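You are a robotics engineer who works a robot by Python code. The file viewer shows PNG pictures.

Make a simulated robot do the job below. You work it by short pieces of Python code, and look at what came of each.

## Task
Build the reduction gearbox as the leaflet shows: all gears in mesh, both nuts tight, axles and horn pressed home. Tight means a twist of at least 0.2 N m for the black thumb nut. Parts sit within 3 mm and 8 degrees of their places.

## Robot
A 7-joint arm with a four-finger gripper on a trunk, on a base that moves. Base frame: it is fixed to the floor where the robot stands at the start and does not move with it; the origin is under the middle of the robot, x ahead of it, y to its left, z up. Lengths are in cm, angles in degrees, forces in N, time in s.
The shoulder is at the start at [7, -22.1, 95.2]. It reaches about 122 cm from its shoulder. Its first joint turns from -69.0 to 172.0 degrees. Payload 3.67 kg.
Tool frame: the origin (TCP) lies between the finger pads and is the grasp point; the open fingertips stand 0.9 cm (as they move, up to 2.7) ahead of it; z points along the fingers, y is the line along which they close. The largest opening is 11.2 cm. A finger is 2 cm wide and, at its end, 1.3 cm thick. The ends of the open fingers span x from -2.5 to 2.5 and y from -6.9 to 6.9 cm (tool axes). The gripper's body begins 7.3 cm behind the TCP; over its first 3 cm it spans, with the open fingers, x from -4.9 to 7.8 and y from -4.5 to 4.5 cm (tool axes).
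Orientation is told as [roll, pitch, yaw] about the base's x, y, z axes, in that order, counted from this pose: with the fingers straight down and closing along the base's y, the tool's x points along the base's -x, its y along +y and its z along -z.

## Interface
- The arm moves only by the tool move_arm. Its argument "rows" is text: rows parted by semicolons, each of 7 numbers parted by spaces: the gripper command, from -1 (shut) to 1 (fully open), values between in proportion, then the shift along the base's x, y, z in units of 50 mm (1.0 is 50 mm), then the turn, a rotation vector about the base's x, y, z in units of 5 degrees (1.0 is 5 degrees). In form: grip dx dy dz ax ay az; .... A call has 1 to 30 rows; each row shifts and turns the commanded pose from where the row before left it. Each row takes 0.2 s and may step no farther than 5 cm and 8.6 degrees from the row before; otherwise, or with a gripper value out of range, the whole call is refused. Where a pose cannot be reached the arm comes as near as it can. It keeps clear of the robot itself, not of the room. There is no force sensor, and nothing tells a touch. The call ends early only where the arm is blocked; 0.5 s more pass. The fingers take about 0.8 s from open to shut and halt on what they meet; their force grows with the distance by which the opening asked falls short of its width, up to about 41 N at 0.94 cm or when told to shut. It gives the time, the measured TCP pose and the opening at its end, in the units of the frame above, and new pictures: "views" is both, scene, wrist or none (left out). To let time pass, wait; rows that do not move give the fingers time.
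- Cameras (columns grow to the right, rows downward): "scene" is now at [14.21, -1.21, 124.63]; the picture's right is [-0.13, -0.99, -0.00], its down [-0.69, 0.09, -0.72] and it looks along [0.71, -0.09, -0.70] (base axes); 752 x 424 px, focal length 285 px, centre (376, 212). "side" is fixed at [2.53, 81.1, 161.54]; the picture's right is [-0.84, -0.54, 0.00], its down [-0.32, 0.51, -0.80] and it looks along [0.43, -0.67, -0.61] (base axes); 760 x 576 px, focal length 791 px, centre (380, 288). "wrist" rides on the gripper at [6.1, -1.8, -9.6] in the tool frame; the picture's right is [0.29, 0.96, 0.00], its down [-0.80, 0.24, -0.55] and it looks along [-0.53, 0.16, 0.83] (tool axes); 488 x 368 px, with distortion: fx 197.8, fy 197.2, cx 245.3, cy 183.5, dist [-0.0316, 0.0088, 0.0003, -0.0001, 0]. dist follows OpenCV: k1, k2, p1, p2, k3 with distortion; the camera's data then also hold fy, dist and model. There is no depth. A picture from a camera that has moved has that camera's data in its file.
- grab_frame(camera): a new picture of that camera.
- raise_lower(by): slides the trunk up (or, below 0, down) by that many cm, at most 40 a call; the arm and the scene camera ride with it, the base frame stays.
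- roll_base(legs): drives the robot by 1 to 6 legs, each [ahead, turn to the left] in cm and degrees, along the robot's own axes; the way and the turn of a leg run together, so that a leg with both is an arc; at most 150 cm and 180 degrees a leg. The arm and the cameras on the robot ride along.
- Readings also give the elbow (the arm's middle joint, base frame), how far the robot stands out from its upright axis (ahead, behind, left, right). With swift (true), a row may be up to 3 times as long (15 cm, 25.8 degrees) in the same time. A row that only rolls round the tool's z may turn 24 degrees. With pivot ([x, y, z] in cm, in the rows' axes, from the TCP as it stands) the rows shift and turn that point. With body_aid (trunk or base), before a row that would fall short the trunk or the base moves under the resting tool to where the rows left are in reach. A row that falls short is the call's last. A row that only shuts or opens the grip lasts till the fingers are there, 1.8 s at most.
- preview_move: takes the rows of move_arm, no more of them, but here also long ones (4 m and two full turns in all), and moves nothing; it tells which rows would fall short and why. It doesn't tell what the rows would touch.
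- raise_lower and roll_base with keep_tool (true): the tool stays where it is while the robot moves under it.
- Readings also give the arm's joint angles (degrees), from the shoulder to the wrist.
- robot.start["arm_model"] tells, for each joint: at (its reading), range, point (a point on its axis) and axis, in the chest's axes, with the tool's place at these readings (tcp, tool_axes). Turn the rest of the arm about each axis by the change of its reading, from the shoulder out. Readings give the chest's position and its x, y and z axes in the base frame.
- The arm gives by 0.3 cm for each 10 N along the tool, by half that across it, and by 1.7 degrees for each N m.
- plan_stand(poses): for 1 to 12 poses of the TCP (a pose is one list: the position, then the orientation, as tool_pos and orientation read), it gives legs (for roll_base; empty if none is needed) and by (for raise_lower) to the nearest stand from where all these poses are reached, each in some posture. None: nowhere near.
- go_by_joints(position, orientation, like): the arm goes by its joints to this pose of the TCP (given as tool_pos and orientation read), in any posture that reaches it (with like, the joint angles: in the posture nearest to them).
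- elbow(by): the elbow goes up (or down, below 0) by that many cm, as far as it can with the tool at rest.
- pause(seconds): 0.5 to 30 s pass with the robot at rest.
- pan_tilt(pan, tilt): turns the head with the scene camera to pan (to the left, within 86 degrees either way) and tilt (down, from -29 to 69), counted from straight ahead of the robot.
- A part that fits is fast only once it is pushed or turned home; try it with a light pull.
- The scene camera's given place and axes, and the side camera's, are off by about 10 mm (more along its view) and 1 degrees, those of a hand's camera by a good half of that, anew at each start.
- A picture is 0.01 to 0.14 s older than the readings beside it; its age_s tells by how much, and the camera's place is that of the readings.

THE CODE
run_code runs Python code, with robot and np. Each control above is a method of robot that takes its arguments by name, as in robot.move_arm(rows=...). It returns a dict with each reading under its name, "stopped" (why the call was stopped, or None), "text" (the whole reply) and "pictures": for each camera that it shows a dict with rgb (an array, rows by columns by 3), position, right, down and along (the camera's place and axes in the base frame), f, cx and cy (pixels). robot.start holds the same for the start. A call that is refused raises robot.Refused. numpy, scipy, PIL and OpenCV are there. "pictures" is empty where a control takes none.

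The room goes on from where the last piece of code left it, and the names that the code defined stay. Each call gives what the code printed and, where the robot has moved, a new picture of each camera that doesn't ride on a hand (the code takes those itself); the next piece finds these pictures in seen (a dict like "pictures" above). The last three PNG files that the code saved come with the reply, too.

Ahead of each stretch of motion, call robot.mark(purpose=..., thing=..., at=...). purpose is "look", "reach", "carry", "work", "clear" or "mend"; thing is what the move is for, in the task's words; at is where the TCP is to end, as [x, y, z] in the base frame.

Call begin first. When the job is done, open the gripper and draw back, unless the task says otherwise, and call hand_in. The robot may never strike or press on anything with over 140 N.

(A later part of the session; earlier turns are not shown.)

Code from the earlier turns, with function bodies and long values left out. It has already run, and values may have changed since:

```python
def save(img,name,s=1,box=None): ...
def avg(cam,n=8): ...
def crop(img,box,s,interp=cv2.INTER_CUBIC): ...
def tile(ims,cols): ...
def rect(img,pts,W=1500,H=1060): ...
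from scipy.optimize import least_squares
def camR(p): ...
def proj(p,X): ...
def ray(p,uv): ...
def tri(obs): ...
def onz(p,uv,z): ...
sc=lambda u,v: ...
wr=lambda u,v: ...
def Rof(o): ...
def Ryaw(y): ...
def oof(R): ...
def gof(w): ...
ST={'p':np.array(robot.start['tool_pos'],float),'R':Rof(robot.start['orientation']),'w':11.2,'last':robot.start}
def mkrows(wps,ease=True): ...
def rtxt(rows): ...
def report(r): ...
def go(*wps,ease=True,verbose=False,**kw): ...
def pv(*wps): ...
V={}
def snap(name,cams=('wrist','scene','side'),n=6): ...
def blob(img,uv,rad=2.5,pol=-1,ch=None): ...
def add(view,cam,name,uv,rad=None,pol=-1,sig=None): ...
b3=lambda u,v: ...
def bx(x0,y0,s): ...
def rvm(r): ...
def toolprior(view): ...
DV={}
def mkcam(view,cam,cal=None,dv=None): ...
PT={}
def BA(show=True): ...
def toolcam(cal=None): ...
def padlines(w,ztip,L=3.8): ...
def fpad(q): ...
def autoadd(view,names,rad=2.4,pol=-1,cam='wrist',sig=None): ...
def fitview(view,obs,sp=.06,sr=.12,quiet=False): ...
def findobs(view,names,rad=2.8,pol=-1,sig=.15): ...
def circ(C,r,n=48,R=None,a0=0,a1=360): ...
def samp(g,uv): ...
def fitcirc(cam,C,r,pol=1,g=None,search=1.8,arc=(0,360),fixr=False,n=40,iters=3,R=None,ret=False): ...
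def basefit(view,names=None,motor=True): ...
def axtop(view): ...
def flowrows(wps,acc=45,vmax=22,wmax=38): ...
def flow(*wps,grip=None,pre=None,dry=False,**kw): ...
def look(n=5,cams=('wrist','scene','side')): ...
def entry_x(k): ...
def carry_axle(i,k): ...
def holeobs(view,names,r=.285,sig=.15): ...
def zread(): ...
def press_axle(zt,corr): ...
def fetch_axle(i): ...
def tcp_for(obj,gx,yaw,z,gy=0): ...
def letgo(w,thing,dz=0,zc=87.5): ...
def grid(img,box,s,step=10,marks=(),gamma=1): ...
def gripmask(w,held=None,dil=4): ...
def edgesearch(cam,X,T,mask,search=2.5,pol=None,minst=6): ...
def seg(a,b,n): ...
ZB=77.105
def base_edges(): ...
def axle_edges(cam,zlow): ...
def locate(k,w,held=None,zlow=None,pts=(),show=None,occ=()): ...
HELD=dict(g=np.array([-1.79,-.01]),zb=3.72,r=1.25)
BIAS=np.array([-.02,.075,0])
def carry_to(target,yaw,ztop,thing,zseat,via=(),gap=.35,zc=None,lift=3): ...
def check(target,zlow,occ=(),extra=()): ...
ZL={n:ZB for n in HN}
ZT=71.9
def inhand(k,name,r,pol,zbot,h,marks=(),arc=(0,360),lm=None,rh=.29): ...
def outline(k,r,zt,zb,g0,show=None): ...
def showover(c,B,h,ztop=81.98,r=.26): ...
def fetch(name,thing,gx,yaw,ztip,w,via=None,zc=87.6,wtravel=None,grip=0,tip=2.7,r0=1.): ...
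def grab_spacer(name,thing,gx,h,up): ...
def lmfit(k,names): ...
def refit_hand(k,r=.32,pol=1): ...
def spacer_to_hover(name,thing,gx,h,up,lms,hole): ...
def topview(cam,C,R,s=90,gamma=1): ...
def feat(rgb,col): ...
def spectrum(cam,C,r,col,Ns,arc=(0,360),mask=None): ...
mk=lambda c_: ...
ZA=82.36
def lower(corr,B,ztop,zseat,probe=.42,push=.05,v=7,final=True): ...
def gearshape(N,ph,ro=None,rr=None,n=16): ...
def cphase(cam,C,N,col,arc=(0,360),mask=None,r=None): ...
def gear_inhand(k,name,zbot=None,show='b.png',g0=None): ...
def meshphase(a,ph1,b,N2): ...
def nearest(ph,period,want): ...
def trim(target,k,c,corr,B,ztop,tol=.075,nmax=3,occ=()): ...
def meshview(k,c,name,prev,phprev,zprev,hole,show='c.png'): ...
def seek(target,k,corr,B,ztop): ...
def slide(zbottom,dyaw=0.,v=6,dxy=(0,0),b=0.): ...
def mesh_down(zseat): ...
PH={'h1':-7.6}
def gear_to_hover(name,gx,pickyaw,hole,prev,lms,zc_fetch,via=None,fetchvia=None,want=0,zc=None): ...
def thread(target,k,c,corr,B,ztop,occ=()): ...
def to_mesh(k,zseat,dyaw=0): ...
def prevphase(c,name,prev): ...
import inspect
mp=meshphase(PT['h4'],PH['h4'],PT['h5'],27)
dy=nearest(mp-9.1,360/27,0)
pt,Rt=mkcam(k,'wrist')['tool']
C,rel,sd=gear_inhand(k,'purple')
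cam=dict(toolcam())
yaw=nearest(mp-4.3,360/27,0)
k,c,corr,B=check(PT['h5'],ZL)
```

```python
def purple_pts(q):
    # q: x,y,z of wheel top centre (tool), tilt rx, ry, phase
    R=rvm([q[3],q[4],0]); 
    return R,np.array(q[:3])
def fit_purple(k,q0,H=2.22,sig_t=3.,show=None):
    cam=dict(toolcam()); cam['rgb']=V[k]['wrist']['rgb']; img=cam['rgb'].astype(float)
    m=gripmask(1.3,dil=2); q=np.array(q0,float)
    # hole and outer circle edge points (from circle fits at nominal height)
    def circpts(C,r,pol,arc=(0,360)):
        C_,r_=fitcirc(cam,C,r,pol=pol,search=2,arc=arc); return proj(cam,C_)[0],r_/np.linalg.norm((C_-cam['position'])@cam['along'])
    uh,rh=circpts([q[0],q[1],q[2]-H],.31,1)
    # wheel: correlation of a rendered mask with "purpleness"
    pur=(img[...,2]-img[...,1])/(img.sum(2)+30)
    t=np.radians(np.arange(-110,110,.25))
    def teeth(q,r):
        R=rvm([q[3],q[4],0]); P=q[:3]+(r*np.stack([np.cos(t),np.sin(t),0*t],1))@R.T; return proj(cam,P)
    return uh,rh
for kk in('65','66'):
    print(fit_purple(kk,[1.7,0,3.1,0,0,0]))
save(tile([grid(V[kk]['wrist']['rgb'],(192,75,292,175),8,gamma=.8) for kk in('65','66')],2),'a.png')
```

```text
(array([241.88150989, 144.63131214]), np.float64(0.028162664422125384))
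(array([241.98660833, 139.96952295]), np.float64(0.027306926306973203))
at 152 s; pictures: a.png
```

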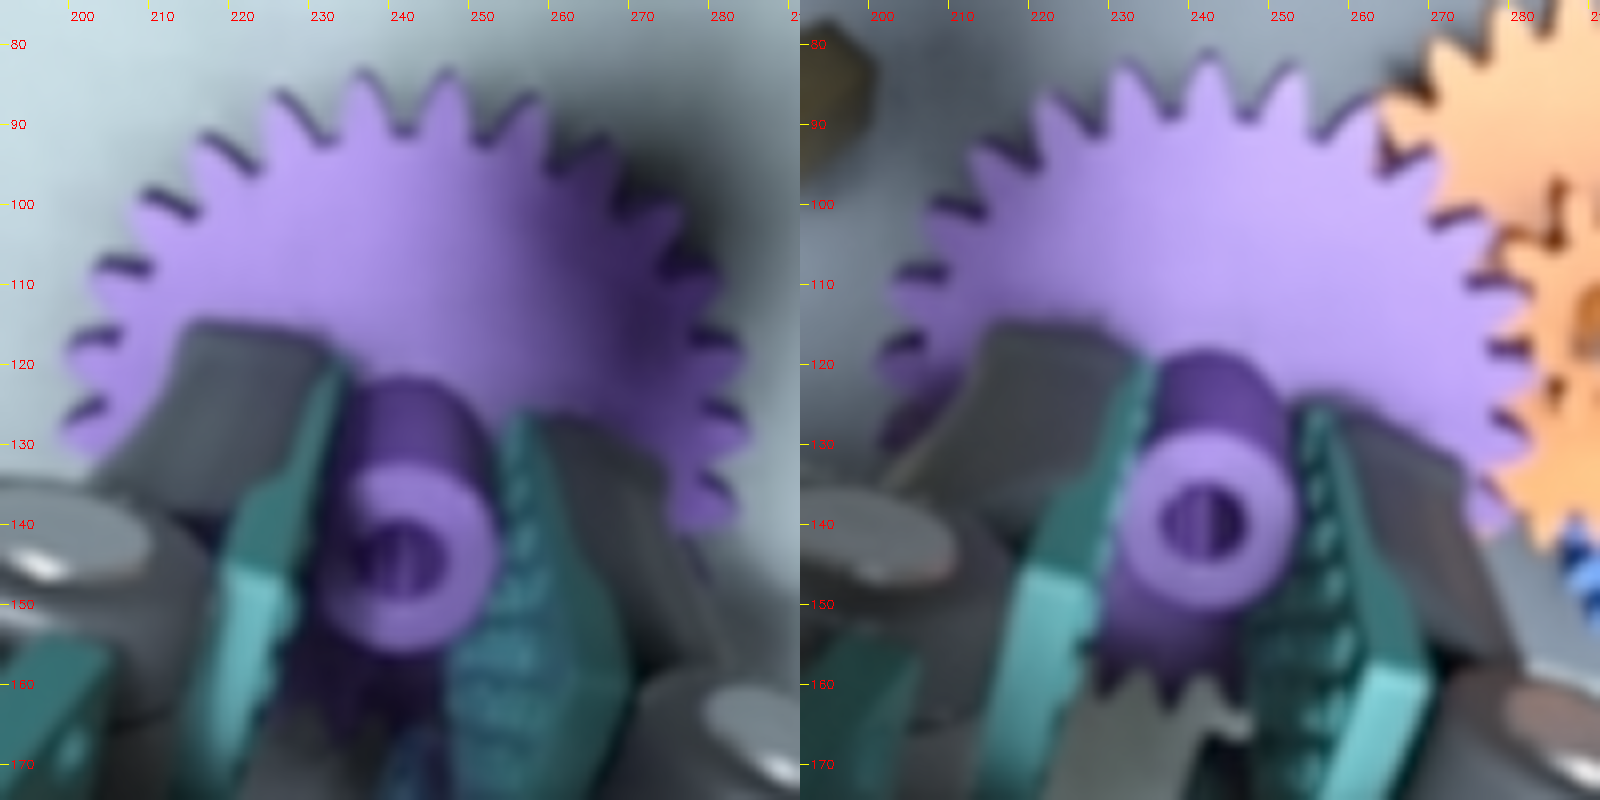

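```python
def outline(N,ro,rr,hwt=.045,hwp=.135,hwr=.16):
    rp=N*.1; X=[];T=[]
    for i in range(N):
        a=2*np.pi*i/N
        pts=[np.array([r*np.cos(a-hw/r),r*np.sin(a-hw/r),0]) for r,hw in((rr,hwr),(rp,hwp),(ro,hwt),(ro,-hwt),(rp,-hwp),(rr,-hwr))]
        a2=2*np.pi*(i+1)/N; pts.append(np.array([rr*np.cos(a2-hwr/rr),rr*np.sin(a2-hwr/rr),0]))
        for j,ts in((0,(.7,)),(1,(.25,.7)),(2,(.5,)),(3,(.3,.75)),(4,(.3,)),(5,(.5,))):
            d=pts[j+1]-pts[j]
            for t in ts: X.append(pts[j]+d*t); T.append(d/np.linalg.norm(d))
    return np.array(X),np.array(T)
def fitwheel(k,q0,uh,N=27,H=2.22,st=2.,ro=2.88,rr=2.46):
    cam=dict(toolcam()); cam['rgb']=V[k]['wrist']['rgb']; m=gripmask(1.3,dil=2)
    X0,T0=outline(N,ro,rr); q=np.array(q0,float)
    def place(q,X): R=rvm([q[3],q[4],0])@rvm([0,0,q[5]]); return q[:3]+X@R.T,R
    for srch in(2.5,2,1.5,1.2,1.2):
        X,R=place(q,X0); i,uv,Nn,s_=edgesearch(cam,X,T0@R.T,m,srch)
        def f(q):
            X,R=place(q,X0[i]); top=q[:3]+R@[0,0,-H]
            return np.r_[((proj(cam,X)-uv)*Nn).sum(1)/.6,(proj(cam,top)[0]-uh)/.15,q[3:5]/st]
        s=least_squares(f,q,loss='soft_l1'); q=s.x
    X,R=place(q,X0); print(k,'q',np.round(q,3),'n',len(i),'mad',np.round(np.median(abs(s.fun[:-4]))*.6,2),'bottom',np.round(q[:3]+R@[0,0,.7],3))
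    return q,grid(cam['rgb'],(192,75,292,175),8,marks=[proj(cam,X)]+list(uv),gamma=.8)
q5,i5=fitwheel('65',[1.672,0,3.118,0,0,180-4.57],np.array([241.88,144.63]))
best=None
for ph in (0,3.3,6.6,10):
    q6,i6=fitwheel('66',[1.72,0,3.7,0,0,ph],np.array([241.99,139.97]))
```

```text
65 q [ 1.59600e+00 -1.00000e-02  3.30900e+00  7.54000e-01  6.90000e-02
  1.76681e+02] n 96 mad 0.2 bottom [ 1.597 -0.019  4.009]
66 q [ 1.621 -0.039  4.002  1.112  0.549 -2.615] n 106 mad 0.19 bottom [ 1.628 -0.052  4.702]
66 q [ 1.741  0.077  3.675 -2.551  0.425  0.411] n 56 mad 0.48 bottom [1.746 0.108 4.374]
66 q [ 1.62  -0.038  4.005  1.099  0.543 10.724] n 106 mad 0.2 bottom [ 1.626 -0.051  4.705]
66 q [ 1.62  -0.036  4.006  1.05   0.572 10.716] n 107 mad 0.2 bottom [ 1.627 -0.049  4.706]
at 152 s; pictures: none, as the robot has not moved
```

```python
HELD.update(g=np.array([1.68,0.02]),zb=4.5)
robot.mark(purpose='mend',thing='purple gear',at=[63.8,-16.3,87.0])
go(dict(p=ST['p']+[.06,.05,.42],v=3),ease=False)
k,c,corr,B=check(PT['h5'],ZL)
uh,rh=fit_purple(k,[1.9,0,3.1,0,0,0]); print(uh,rh)
q7,i7=fitwheel(k,q6,uh); save(i7,'b.png')
```

```text
t=152.7 pos=[63.65, -16.42, 86.86] ori=[-0.1, 0.2, -0.8] open=1.29 | meas-cmd=[-0.17 -0.11 -0.14] drot=[-0.1   0.2  -0.15] stopped=None q=[111.9, 48.9, 80.2, 116.9, 105.8, 89.9, -112.5]
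locate 67 n 160 mad 0.13 dv [-0.08  0.01  0.08  0.08  0.02 -0.06] tool [ 63.626 -16.402  86.992] [-0.04  0.14 -0.8 ] tool-cmd [-0.195 -0.092 -0.006]
part bottom [ 61.935 -16.361  82.496] corr [0.133 0.096]
[241.97422133 139.95604227] 0.02739135158359019
67 q [ 1.619 -0.035  4.017  1.043  0.636 10.729] n 105 mad 0.2 bottom [ 1.626 -0.048  4.717]
at 153 s; pictures: scene, side, a.png, b.png
```

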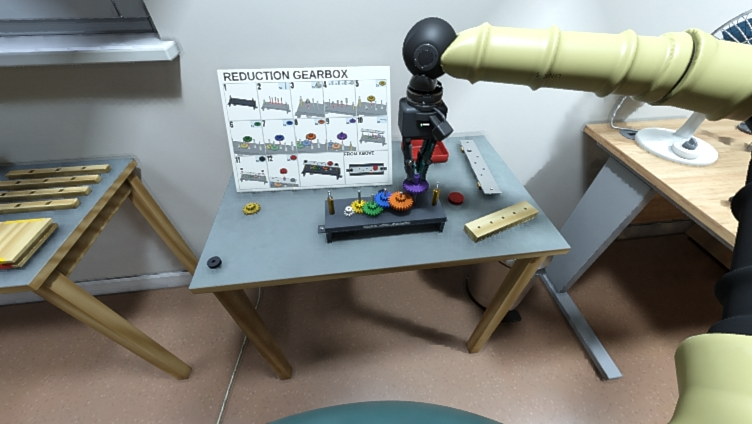

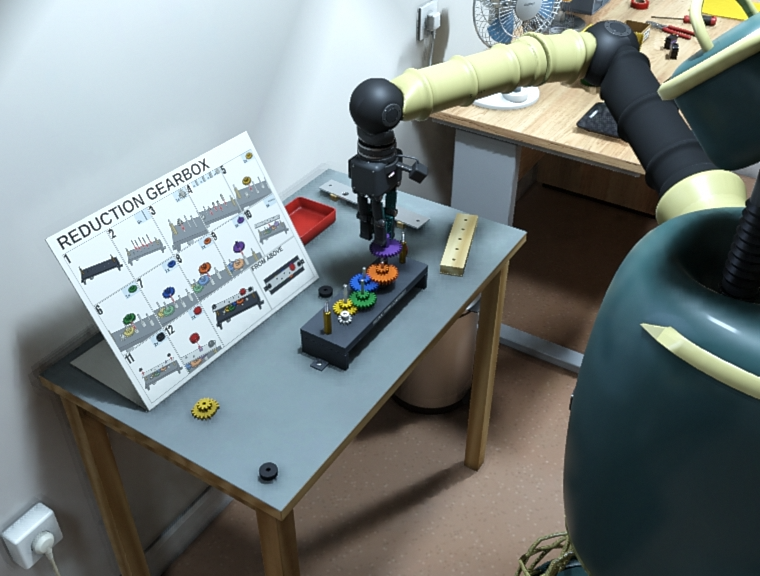

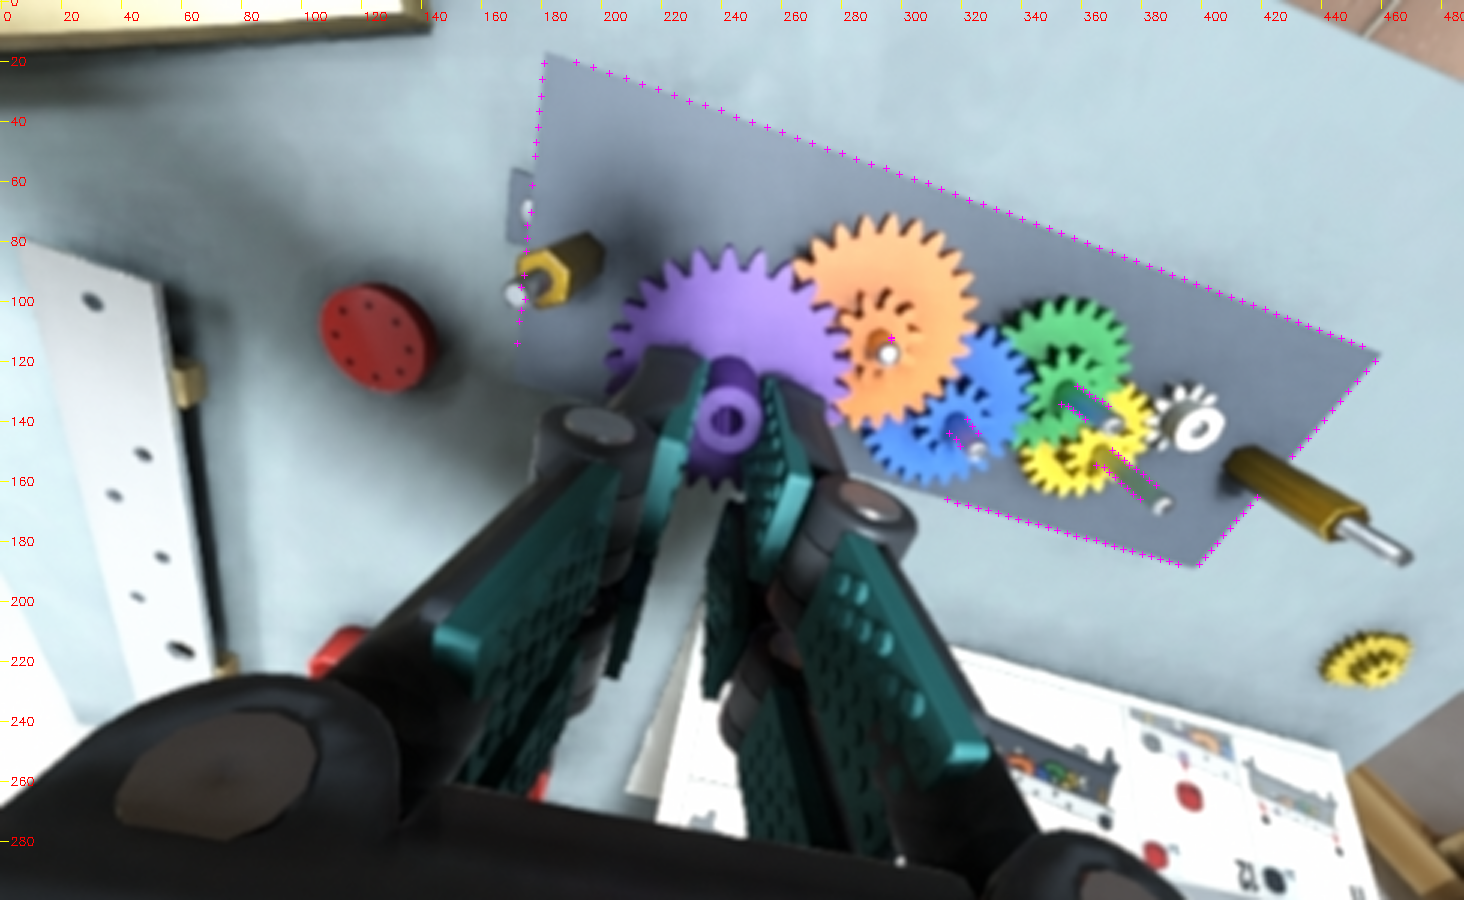

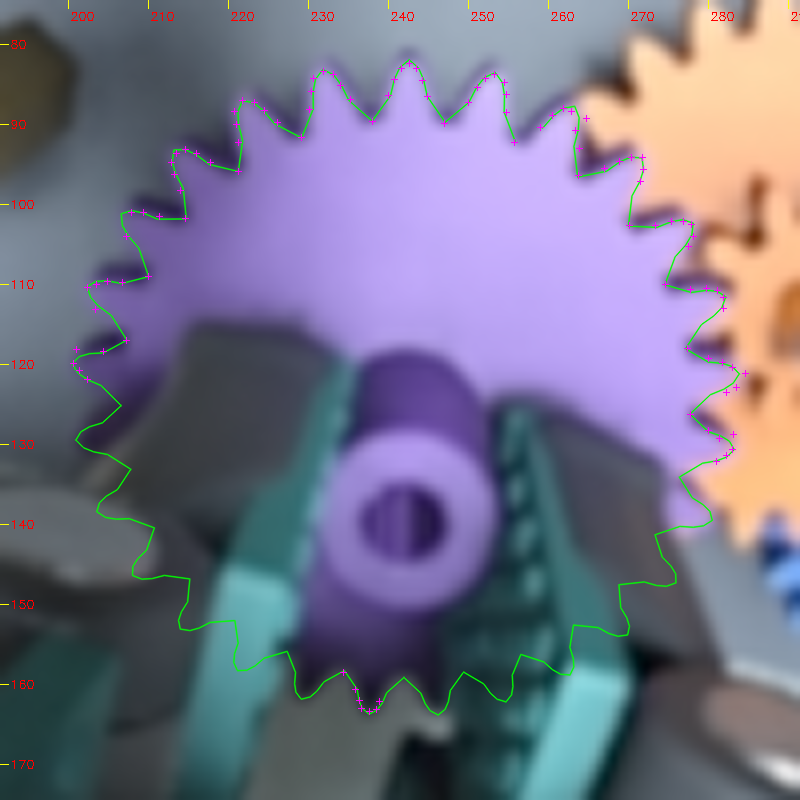

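```python
HELD.update(g=np.array([1.665,0.0]),zb=4.6)
go(dict(p=ST['p']+[.03,.02,.22],v=3),ease=False)
k,c,corr,B=check(PT['h5'],ZL)
uh,rh=fit_purple(k,[1.9,0,3.1,0,0,0]); print(uh,rh)
q7,i7=fitwheel(k,q6,uh)
save(crop(V[k]['side']['rgb'],(360,220,420,290),12),'b.png')
save(crop(V[k]['scene']['rgb'],(385,165,445,225),12),'c.png')
```

```text
t=153.3 pos=[63.78, -16.32, 87.15] ori=[-0.1, 0.1, -0.8] open=1.29 | meas-cmd=[-0.07 -0.03 -0.07] drot=[-0.1   0.1  -0.15] stopped=None q=[112.0, 48.7, 80.3, 116.7, 105.9, 89.9, -112.5]
locate 68 n 160 mad 0.11 dv [-0.02  0.05  0.02  0.06 -0.   -0.06] tool [ 63.737 -16.245  87.244] [ 0.02  0.03 -0.81] tool-cmd [-0.115  0.045  0.026]
part bottom [ 62.069 -16.22   82.645] corr [-0.001 -0.046]
[241.96335478 139.97427254] 0.027400061767076947
68 q [ 1.621 -0.034  4.005  1.     0.616 10.69 ] n 107 mad 0.2 bottom [ 1.628 -0.047  4.705]
at 153 s; pictures: scene, side, a.png, b.png, c.png
```

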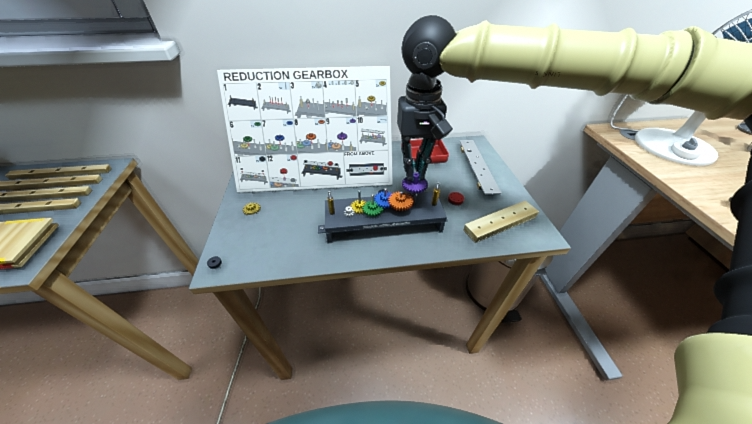

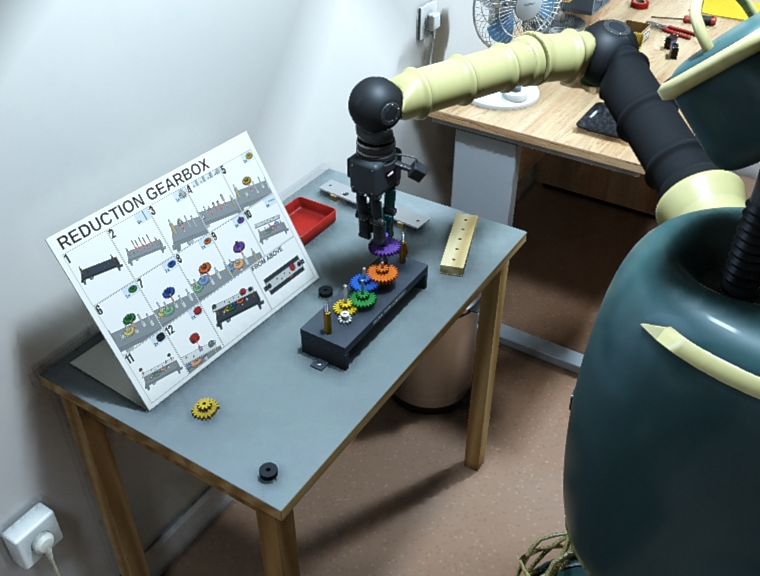

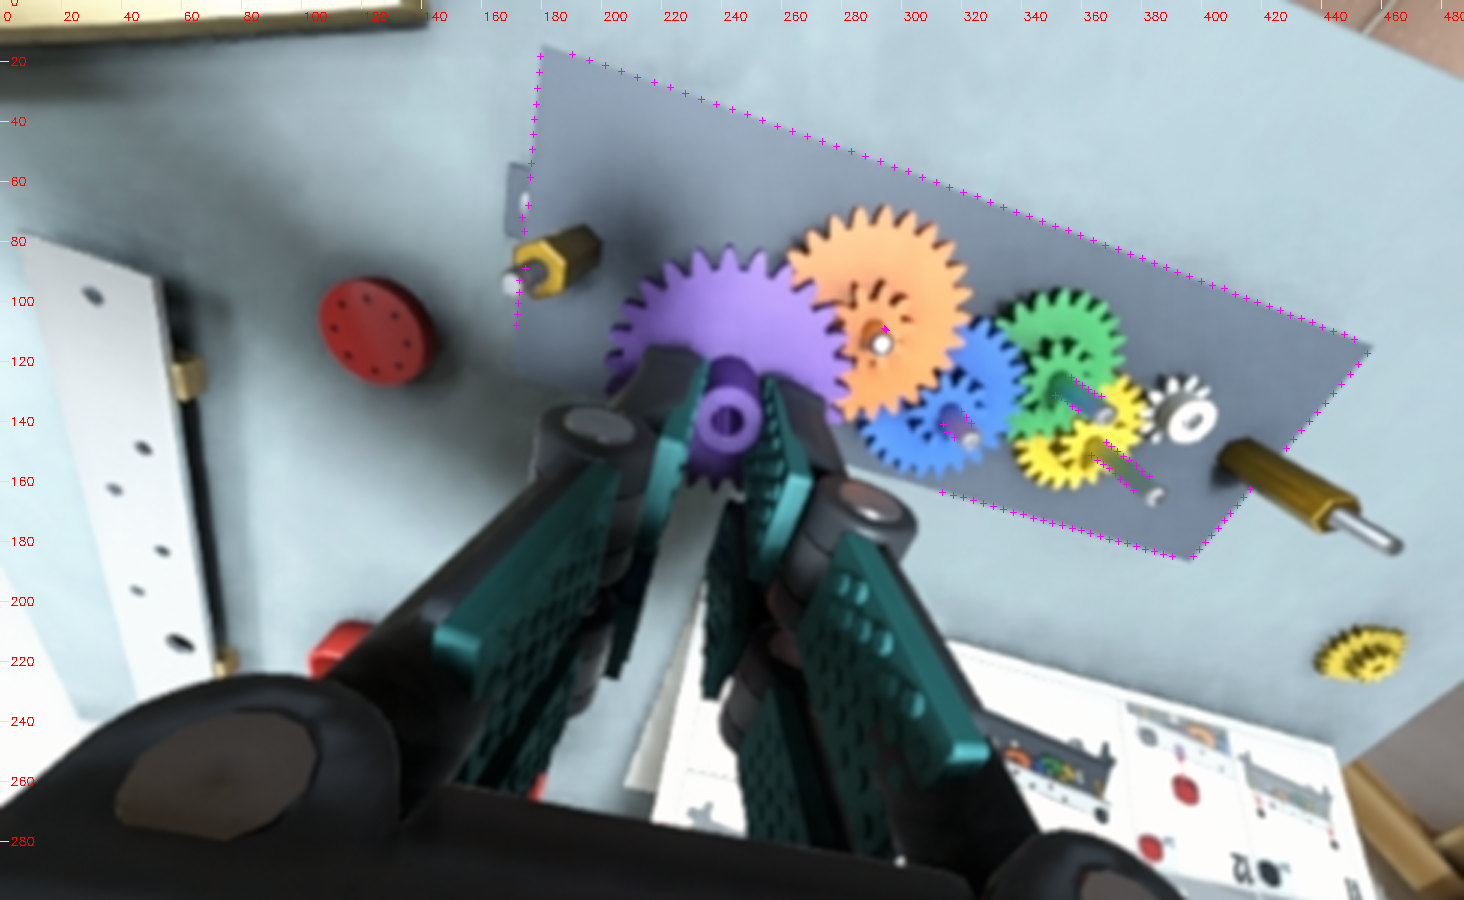

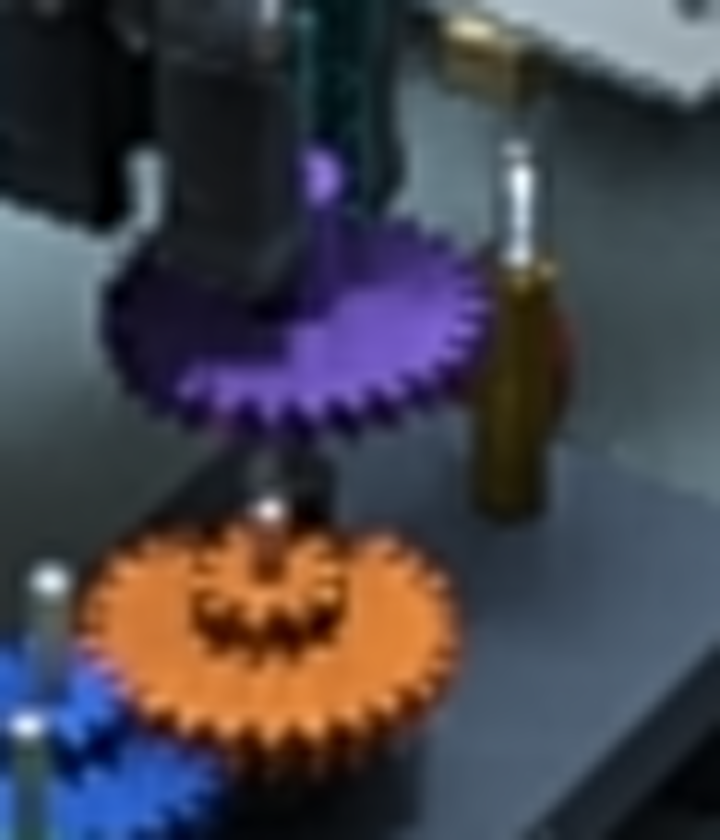

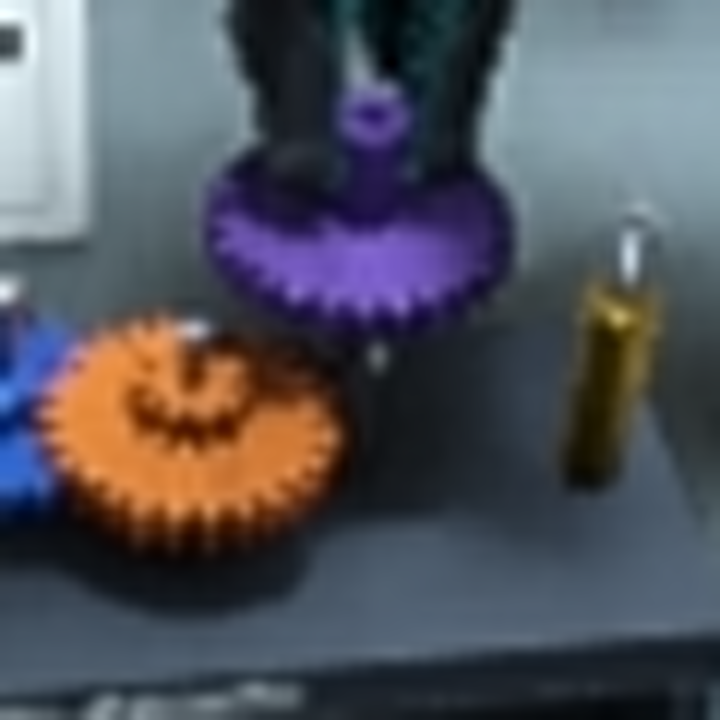

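```python
HELD.update(g=np.array([1.66,-0.015]),zb=4.63)
robot.mark(purpose='carry',thing='purple gear',at=[63.73,-16.3,ZB+3.2+4.63])
pt,Rt=c['tool']; B=pt+Rt@np.r_[HELD['g'],HELD['zb']]; corr=PT['h5'][:2]-B[:2]; print(B,corr)
ok,k,c,corr,B=thread(PT['h5'],k,c,corr,B,ZA)
print(ok)
uh,rh=fit_purple(k,[1.9,0,3.1,0,0,0]); q7,i7=fitwheel(k,q6,uh)
```

```text
[ 62.07423784 -16.23496457  82.61526053] [-0.00530673 -0.03060432]
t=154.1 pos=[63.62, -16.23, 86.58] ori=[0.1, 0.0, -0.9] open=1.29 | meas-cmd=[-0.23  0.08  0.04] drot=[ 0.1  -0.   -0.25] stopped=None q=[111.6, 48.9, 79.9, 117.0, 105.5, 89.4, -112.4]
locate 69 n 159 mad 0.11 dv [-0.02 -0.01  0.03  0.01 -0.01 -0.04] tool [ 63.683 -16.298  86.561] [ 0.14  0.05 -0.85] tool-cmd [-0.164  0.016  0.018]
part bottom [ 62.019 -16.277  81.933] corr [0.05  0.011]
True
69 q [ 1.621 -0.035  4.001  1.02   0.605 10.738] n 106 mad 0.2 bottom [ 1.629 -0.048  4.701]
at 154 s; pictures: scene, side, a.png
```

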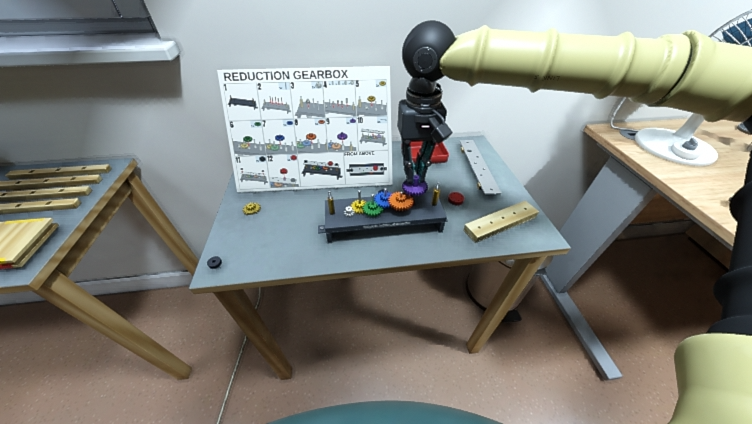

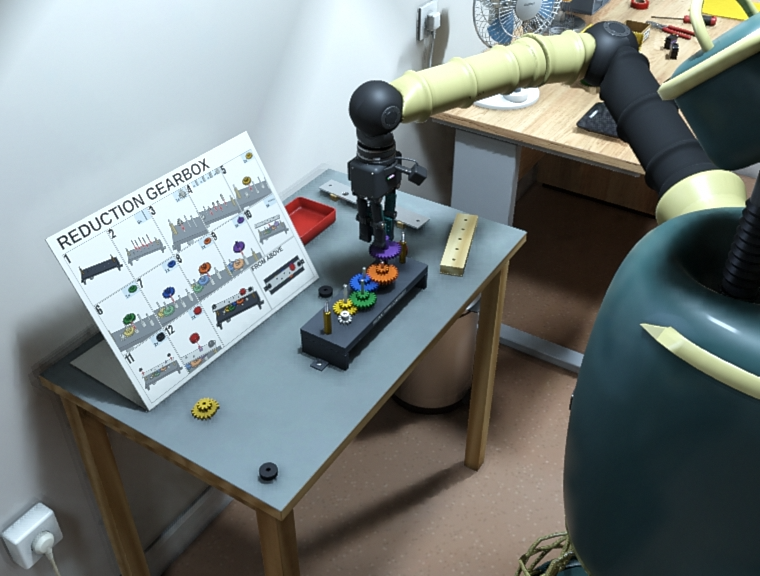

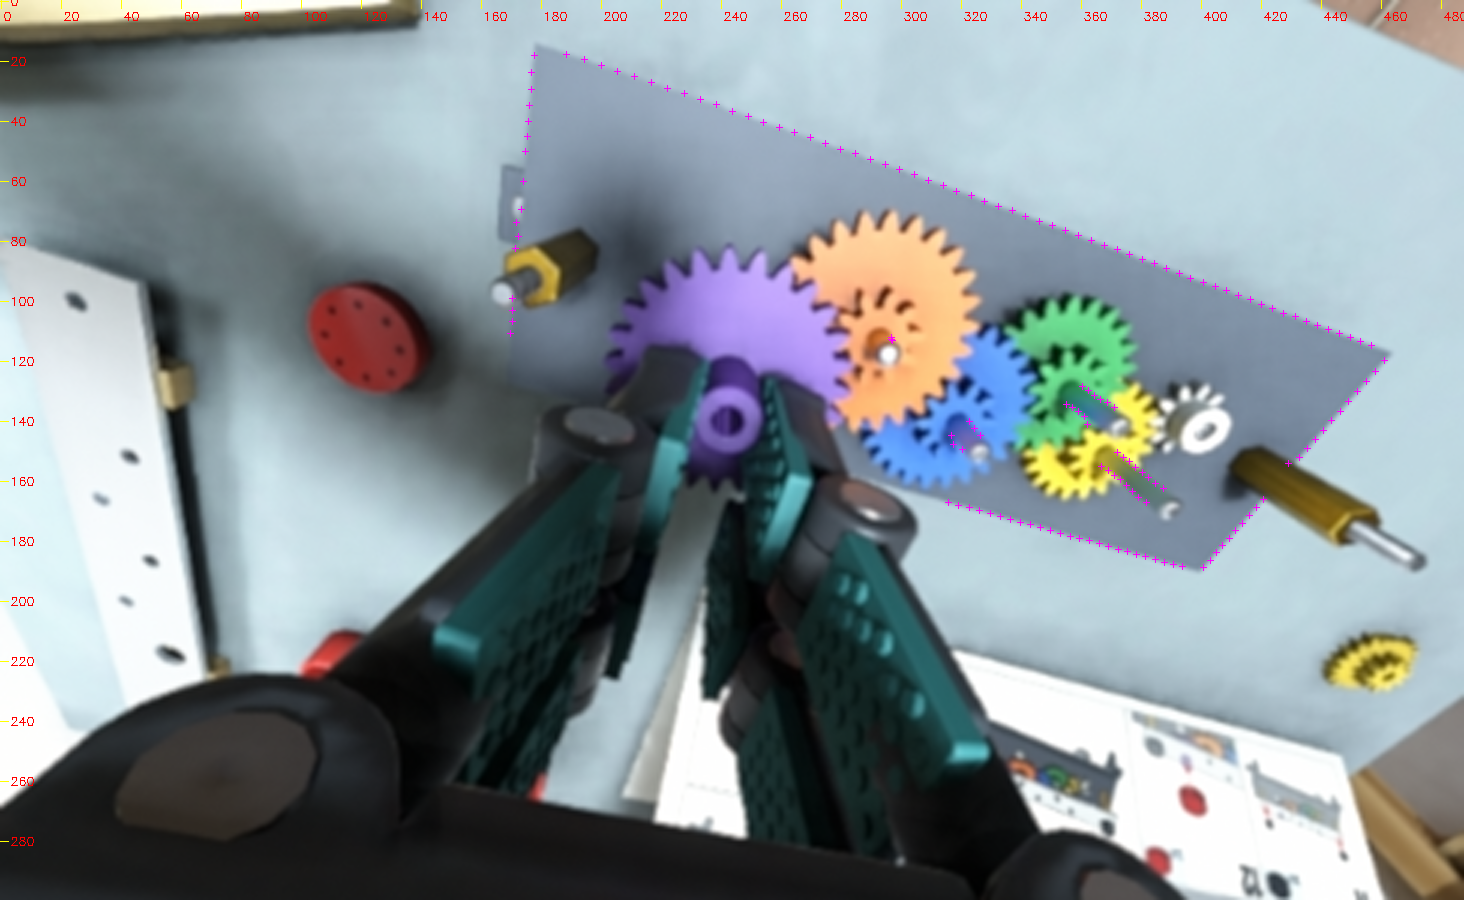

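```python
b3_=c['tool'][0]-V[k]['cmd'][0]
zs=ZB+3.2
p=ST['p'].copy(); g=np.r_[HELD['g'],0]; ax=p+ST['R']@g; dyaw=-4.8
R1=rvm([0,0,dyaw])@ST['R']; p1=ax-R1@g; p1[2]=81.3+HELD['zb']; p1[:2]+=.3*(b3_-BIAS)[:2]
p2=p1.copy(); p2[2]=zs+.3+HELD['zb']
go(dict(p=p1,R=R1,v=3,wv=12),dict(p=p2,v=3)); ST['yaw']+=dyaw
give=zread()-ST['p'][2]; print('give',give)
if give<.25:
    slide(zs-.1,v=3,b=.05); print('bottom',zread()-HELD['zb'])
k,c,corr,B=check(PT['h5'],ZL)
uh,rh=fit_purple(k,[1.9,0,3.1,0,0,0]); q7,i7=fitwheel(k,q6,uh)
save(grid(V[k]['wrist']['rgb'],(195,65,345,175),8,gamma=1.2),'b.png')
```

```text
t=155.7 pos=[63.7, -16.35, 85.16] ori=[0.2, 0.1, -5.6] open=1.29 | meas-cmd=[-0.1   0.12 -0.08] drot=[ 0.21  0.08 -0.15] stopped=None q=[111.2, 49.2, 78.9, 117.4, 104.7, 88.2, -107.8]
give -0.07500000000000284
t=156.2 pos=[63.7, -16.57, 84.82] ori=[0.3, 0.2, -5.6] open=1.29 | meas-cmd=[-0.1  -0.1   0.03] drot=[ 0.32  0.17 -0.15] stopped=None q=[111.0, 49.2, 78.7, 117.4, 104.5, 87.9, -107.8]
bottom 80.19
locate 70 n 160 mad 0.19 dv [-0.01  0.09 -0.01  0.06 -0.   -0.01] tool [ 63.718 -16.435  84.873] [ 0.35  0.28 -5.55] tool-cmd [-0.079  0.036  0.088]
part bottom [ 62.045 -16.259  80.251] corr [ 0.024 -0.006]
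70 q [ 1.619 -0.029  3.994  0.821  0.239 10.683] n 103 mad 0.21 bottom [ 1.622 -0.039  4.693]
at 156 s; pictures: scene, side, a.png, b.png
```

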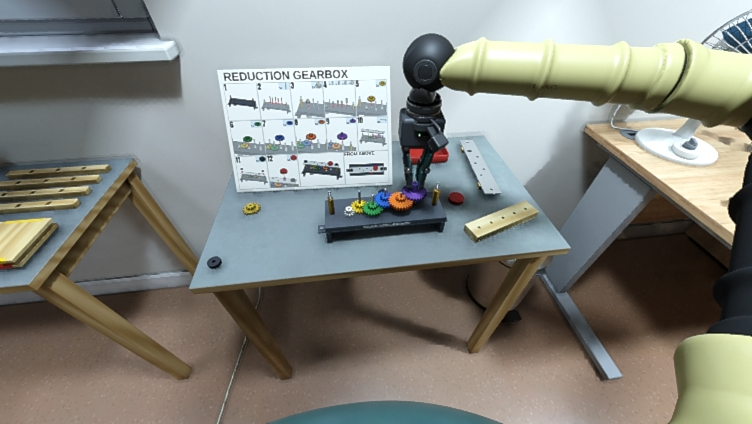

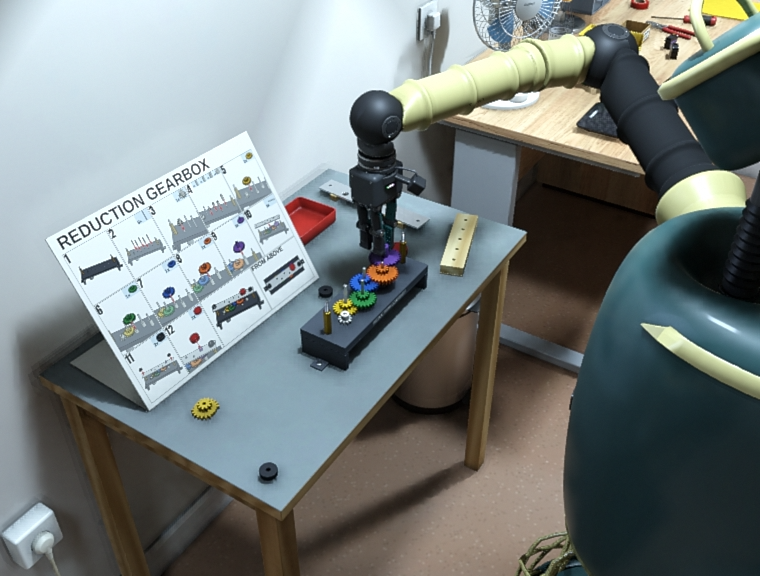

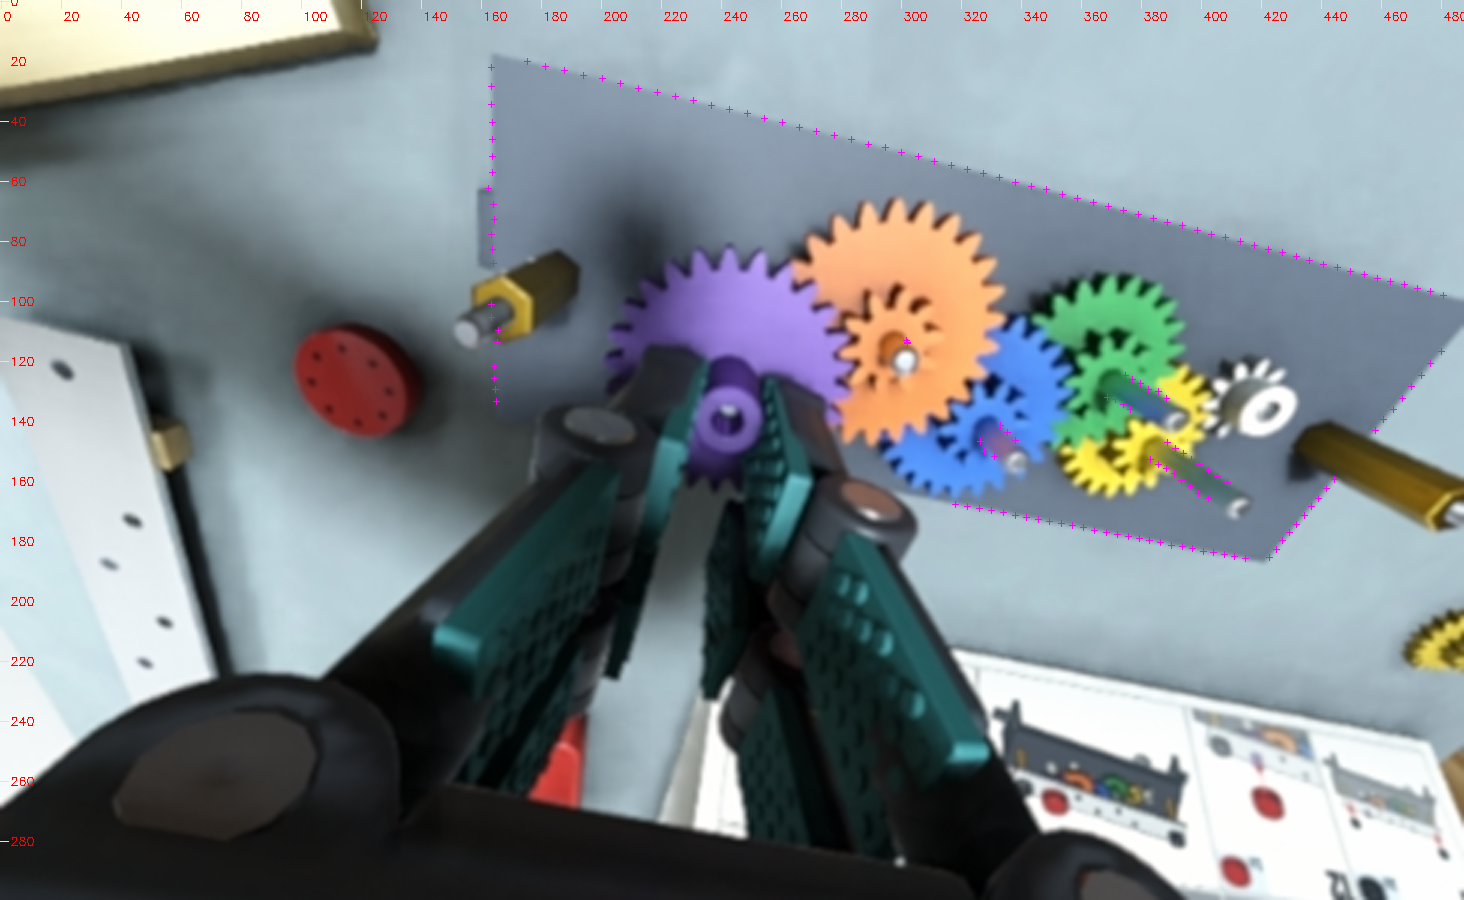

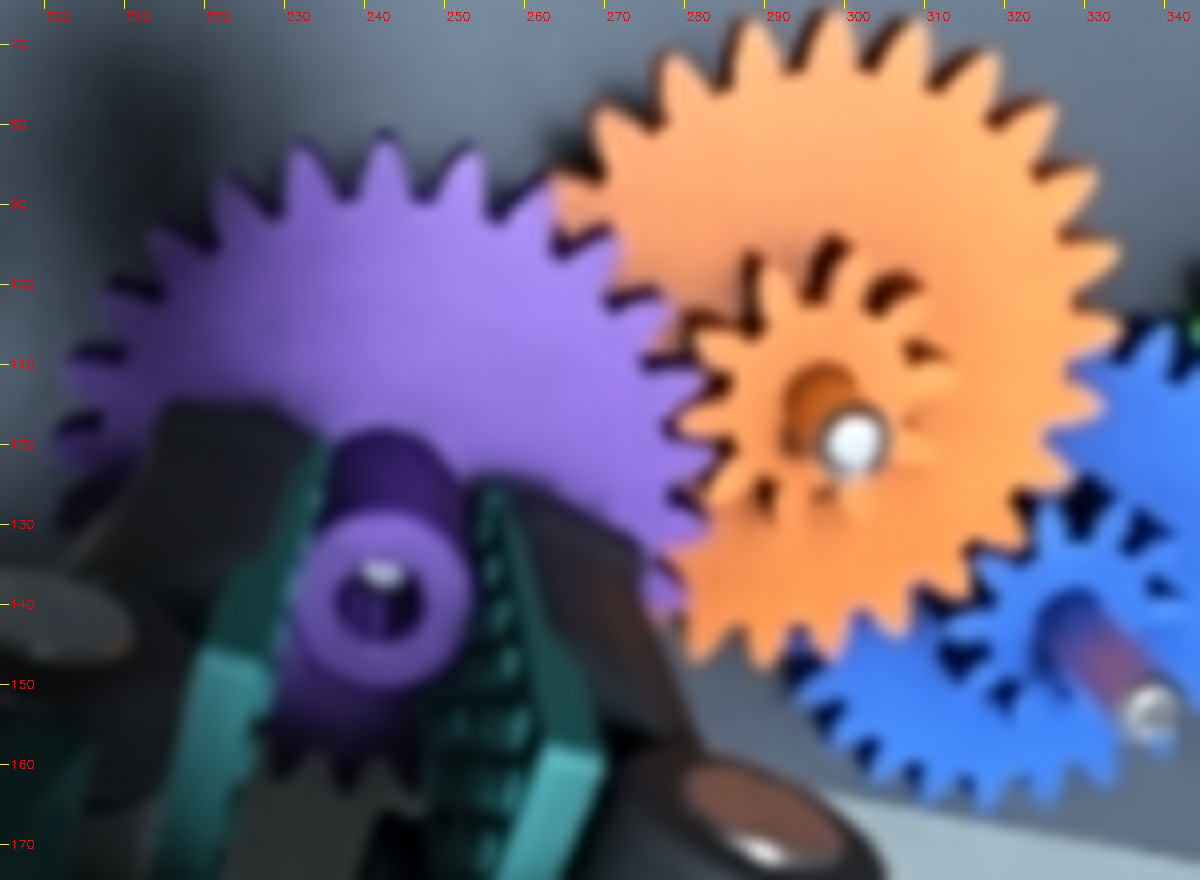

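```python
print([ (k,np.round(V[k]['r']['tool_pos'],1).tolist(),round(V[k]['r']['orientation'][2])) for k in V if k in DV])
save(tile([crop(V[k]['wrist']['rgb'],(0,0,488,368),2) for k in('46','2','3','1')],2),'a.png')
```

```text
[('0', [48.1, 24.1, 105.6], 0), ('1', [57.0, -2.8, 95.9], 0), ('2', [59.1, -18.9, 91.9], 8), ('3', [57.2, -30.6, 82.5], 0), ('4', [57.1, -30.5, 79.4], 0), ('5', [63.8, -3.8, 86.1], 0), ('6', [63.9, -4.1, 84.2], 0), ('7', [63.9, -3.9, 83.0], 0), ('8', [63.8, -4.0, 82.7], 0), ('9', [63.8, -4.0, 82.6], 0), ('10', [63.8, -4.0, 82.6], 0), ('12', [62.2, -6.7, 83.8], 0), ('13', [62.2, -6.8, 82.5], 0), ('15', [63.8, -9.6, 84.0], 0), ('16', [63.8, -9.7, 82.6], 0), ('18', [62.3, -13.0, 84.1], 0), ('19', [62.4, -12.9, 82.4], 0), ('21', [63.8, -16.2, 84.0], 0), ('22', [63.8, -16.3, 82.6], 0), ('24', [52.3, 20.7, 75.4], 8), ('25', [58.8, -1.7, 82.8], 8), ('26', [58.7, -1.6, 80.6], 8), ('27', [58.7, -1.6, 80.6], 8), ('28', [70.4, -0.7, 74.6], 0), ('29', [58.8, -6.7, 85.0], 0), ('30', [58.8, -6.7, 79.8], 0), ('31', [53.6, -6.5, 75.1], 0), ('32', [63.2, -9.5, 85.7], 0), ('33', [63.4, -9.7, 85.4], 0), ('34', [63.2, -9.7, 80.4], 0), ('35', [53.5, -11.2, 75.9], 0), ('37', [61.9, -13.0, 86.4], 0), ('38', [62.0, -13.0, 81.2], 0), ('39', [53.9, -18.5, 76.7], 0), ('41', [63.5, -16.3, 87.2], 0), ('42', [63.4, -16.3, 87.2], 0), ('43', [63.2, -16.3, 87.4], 0), ('44', [63.5, -16.3, 87.2], 0), ('45', [63.4, -16.3, 81.8], 0), ('46', [79.0, -31.3, 75.6], -8), ('47', [63.7, -4.3, 86.4], -7), ('48', [64.0, -4.3, 86.3], -7), ('49', [63.9, -4.3, 86.0], -7), ('50', [63.9, -4.4, 85.8], -7), ('51', [64.0, -4.2, 81.9], -8), ('52', [63.8, -4.2, 80.9], -8), ('53', [66.6, 11.6, 75.5], 8), ('54', [58.6, -6.6, 86.5], -3), ('55', [58.6, -6.7, 85.6], -3), ('56', [58.6, -6.7, 81.5], -3), ('57',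 [57.6, 12.3, 75.5], 16), ('58', [64.0, -9.7, 86.4], -1), ('59', [63.9, -9.8, 85.7], -1), ('60', [63.8, -9.8, 82.3], -1), ('61', [74.3, -22.3, 75.7], -10), ('62', [58.7, -13.1, 87.0], 4), ('63', [58.8, -13.0, 85.8], 4), ('64', [58.7, -13.1, 83.4], 4), ('66', [63.6, -16.4, 86.9], -1), ('67', [63.6, -16.4, 86.9], -1), ('68', [63.8, -16.3, 87.2], -1), ('69', [63.6, -16.2, 86.6], -1), ('70', [63.7, -16.6, 84.8], -6)]
at 156 s; pictures: a.png
```

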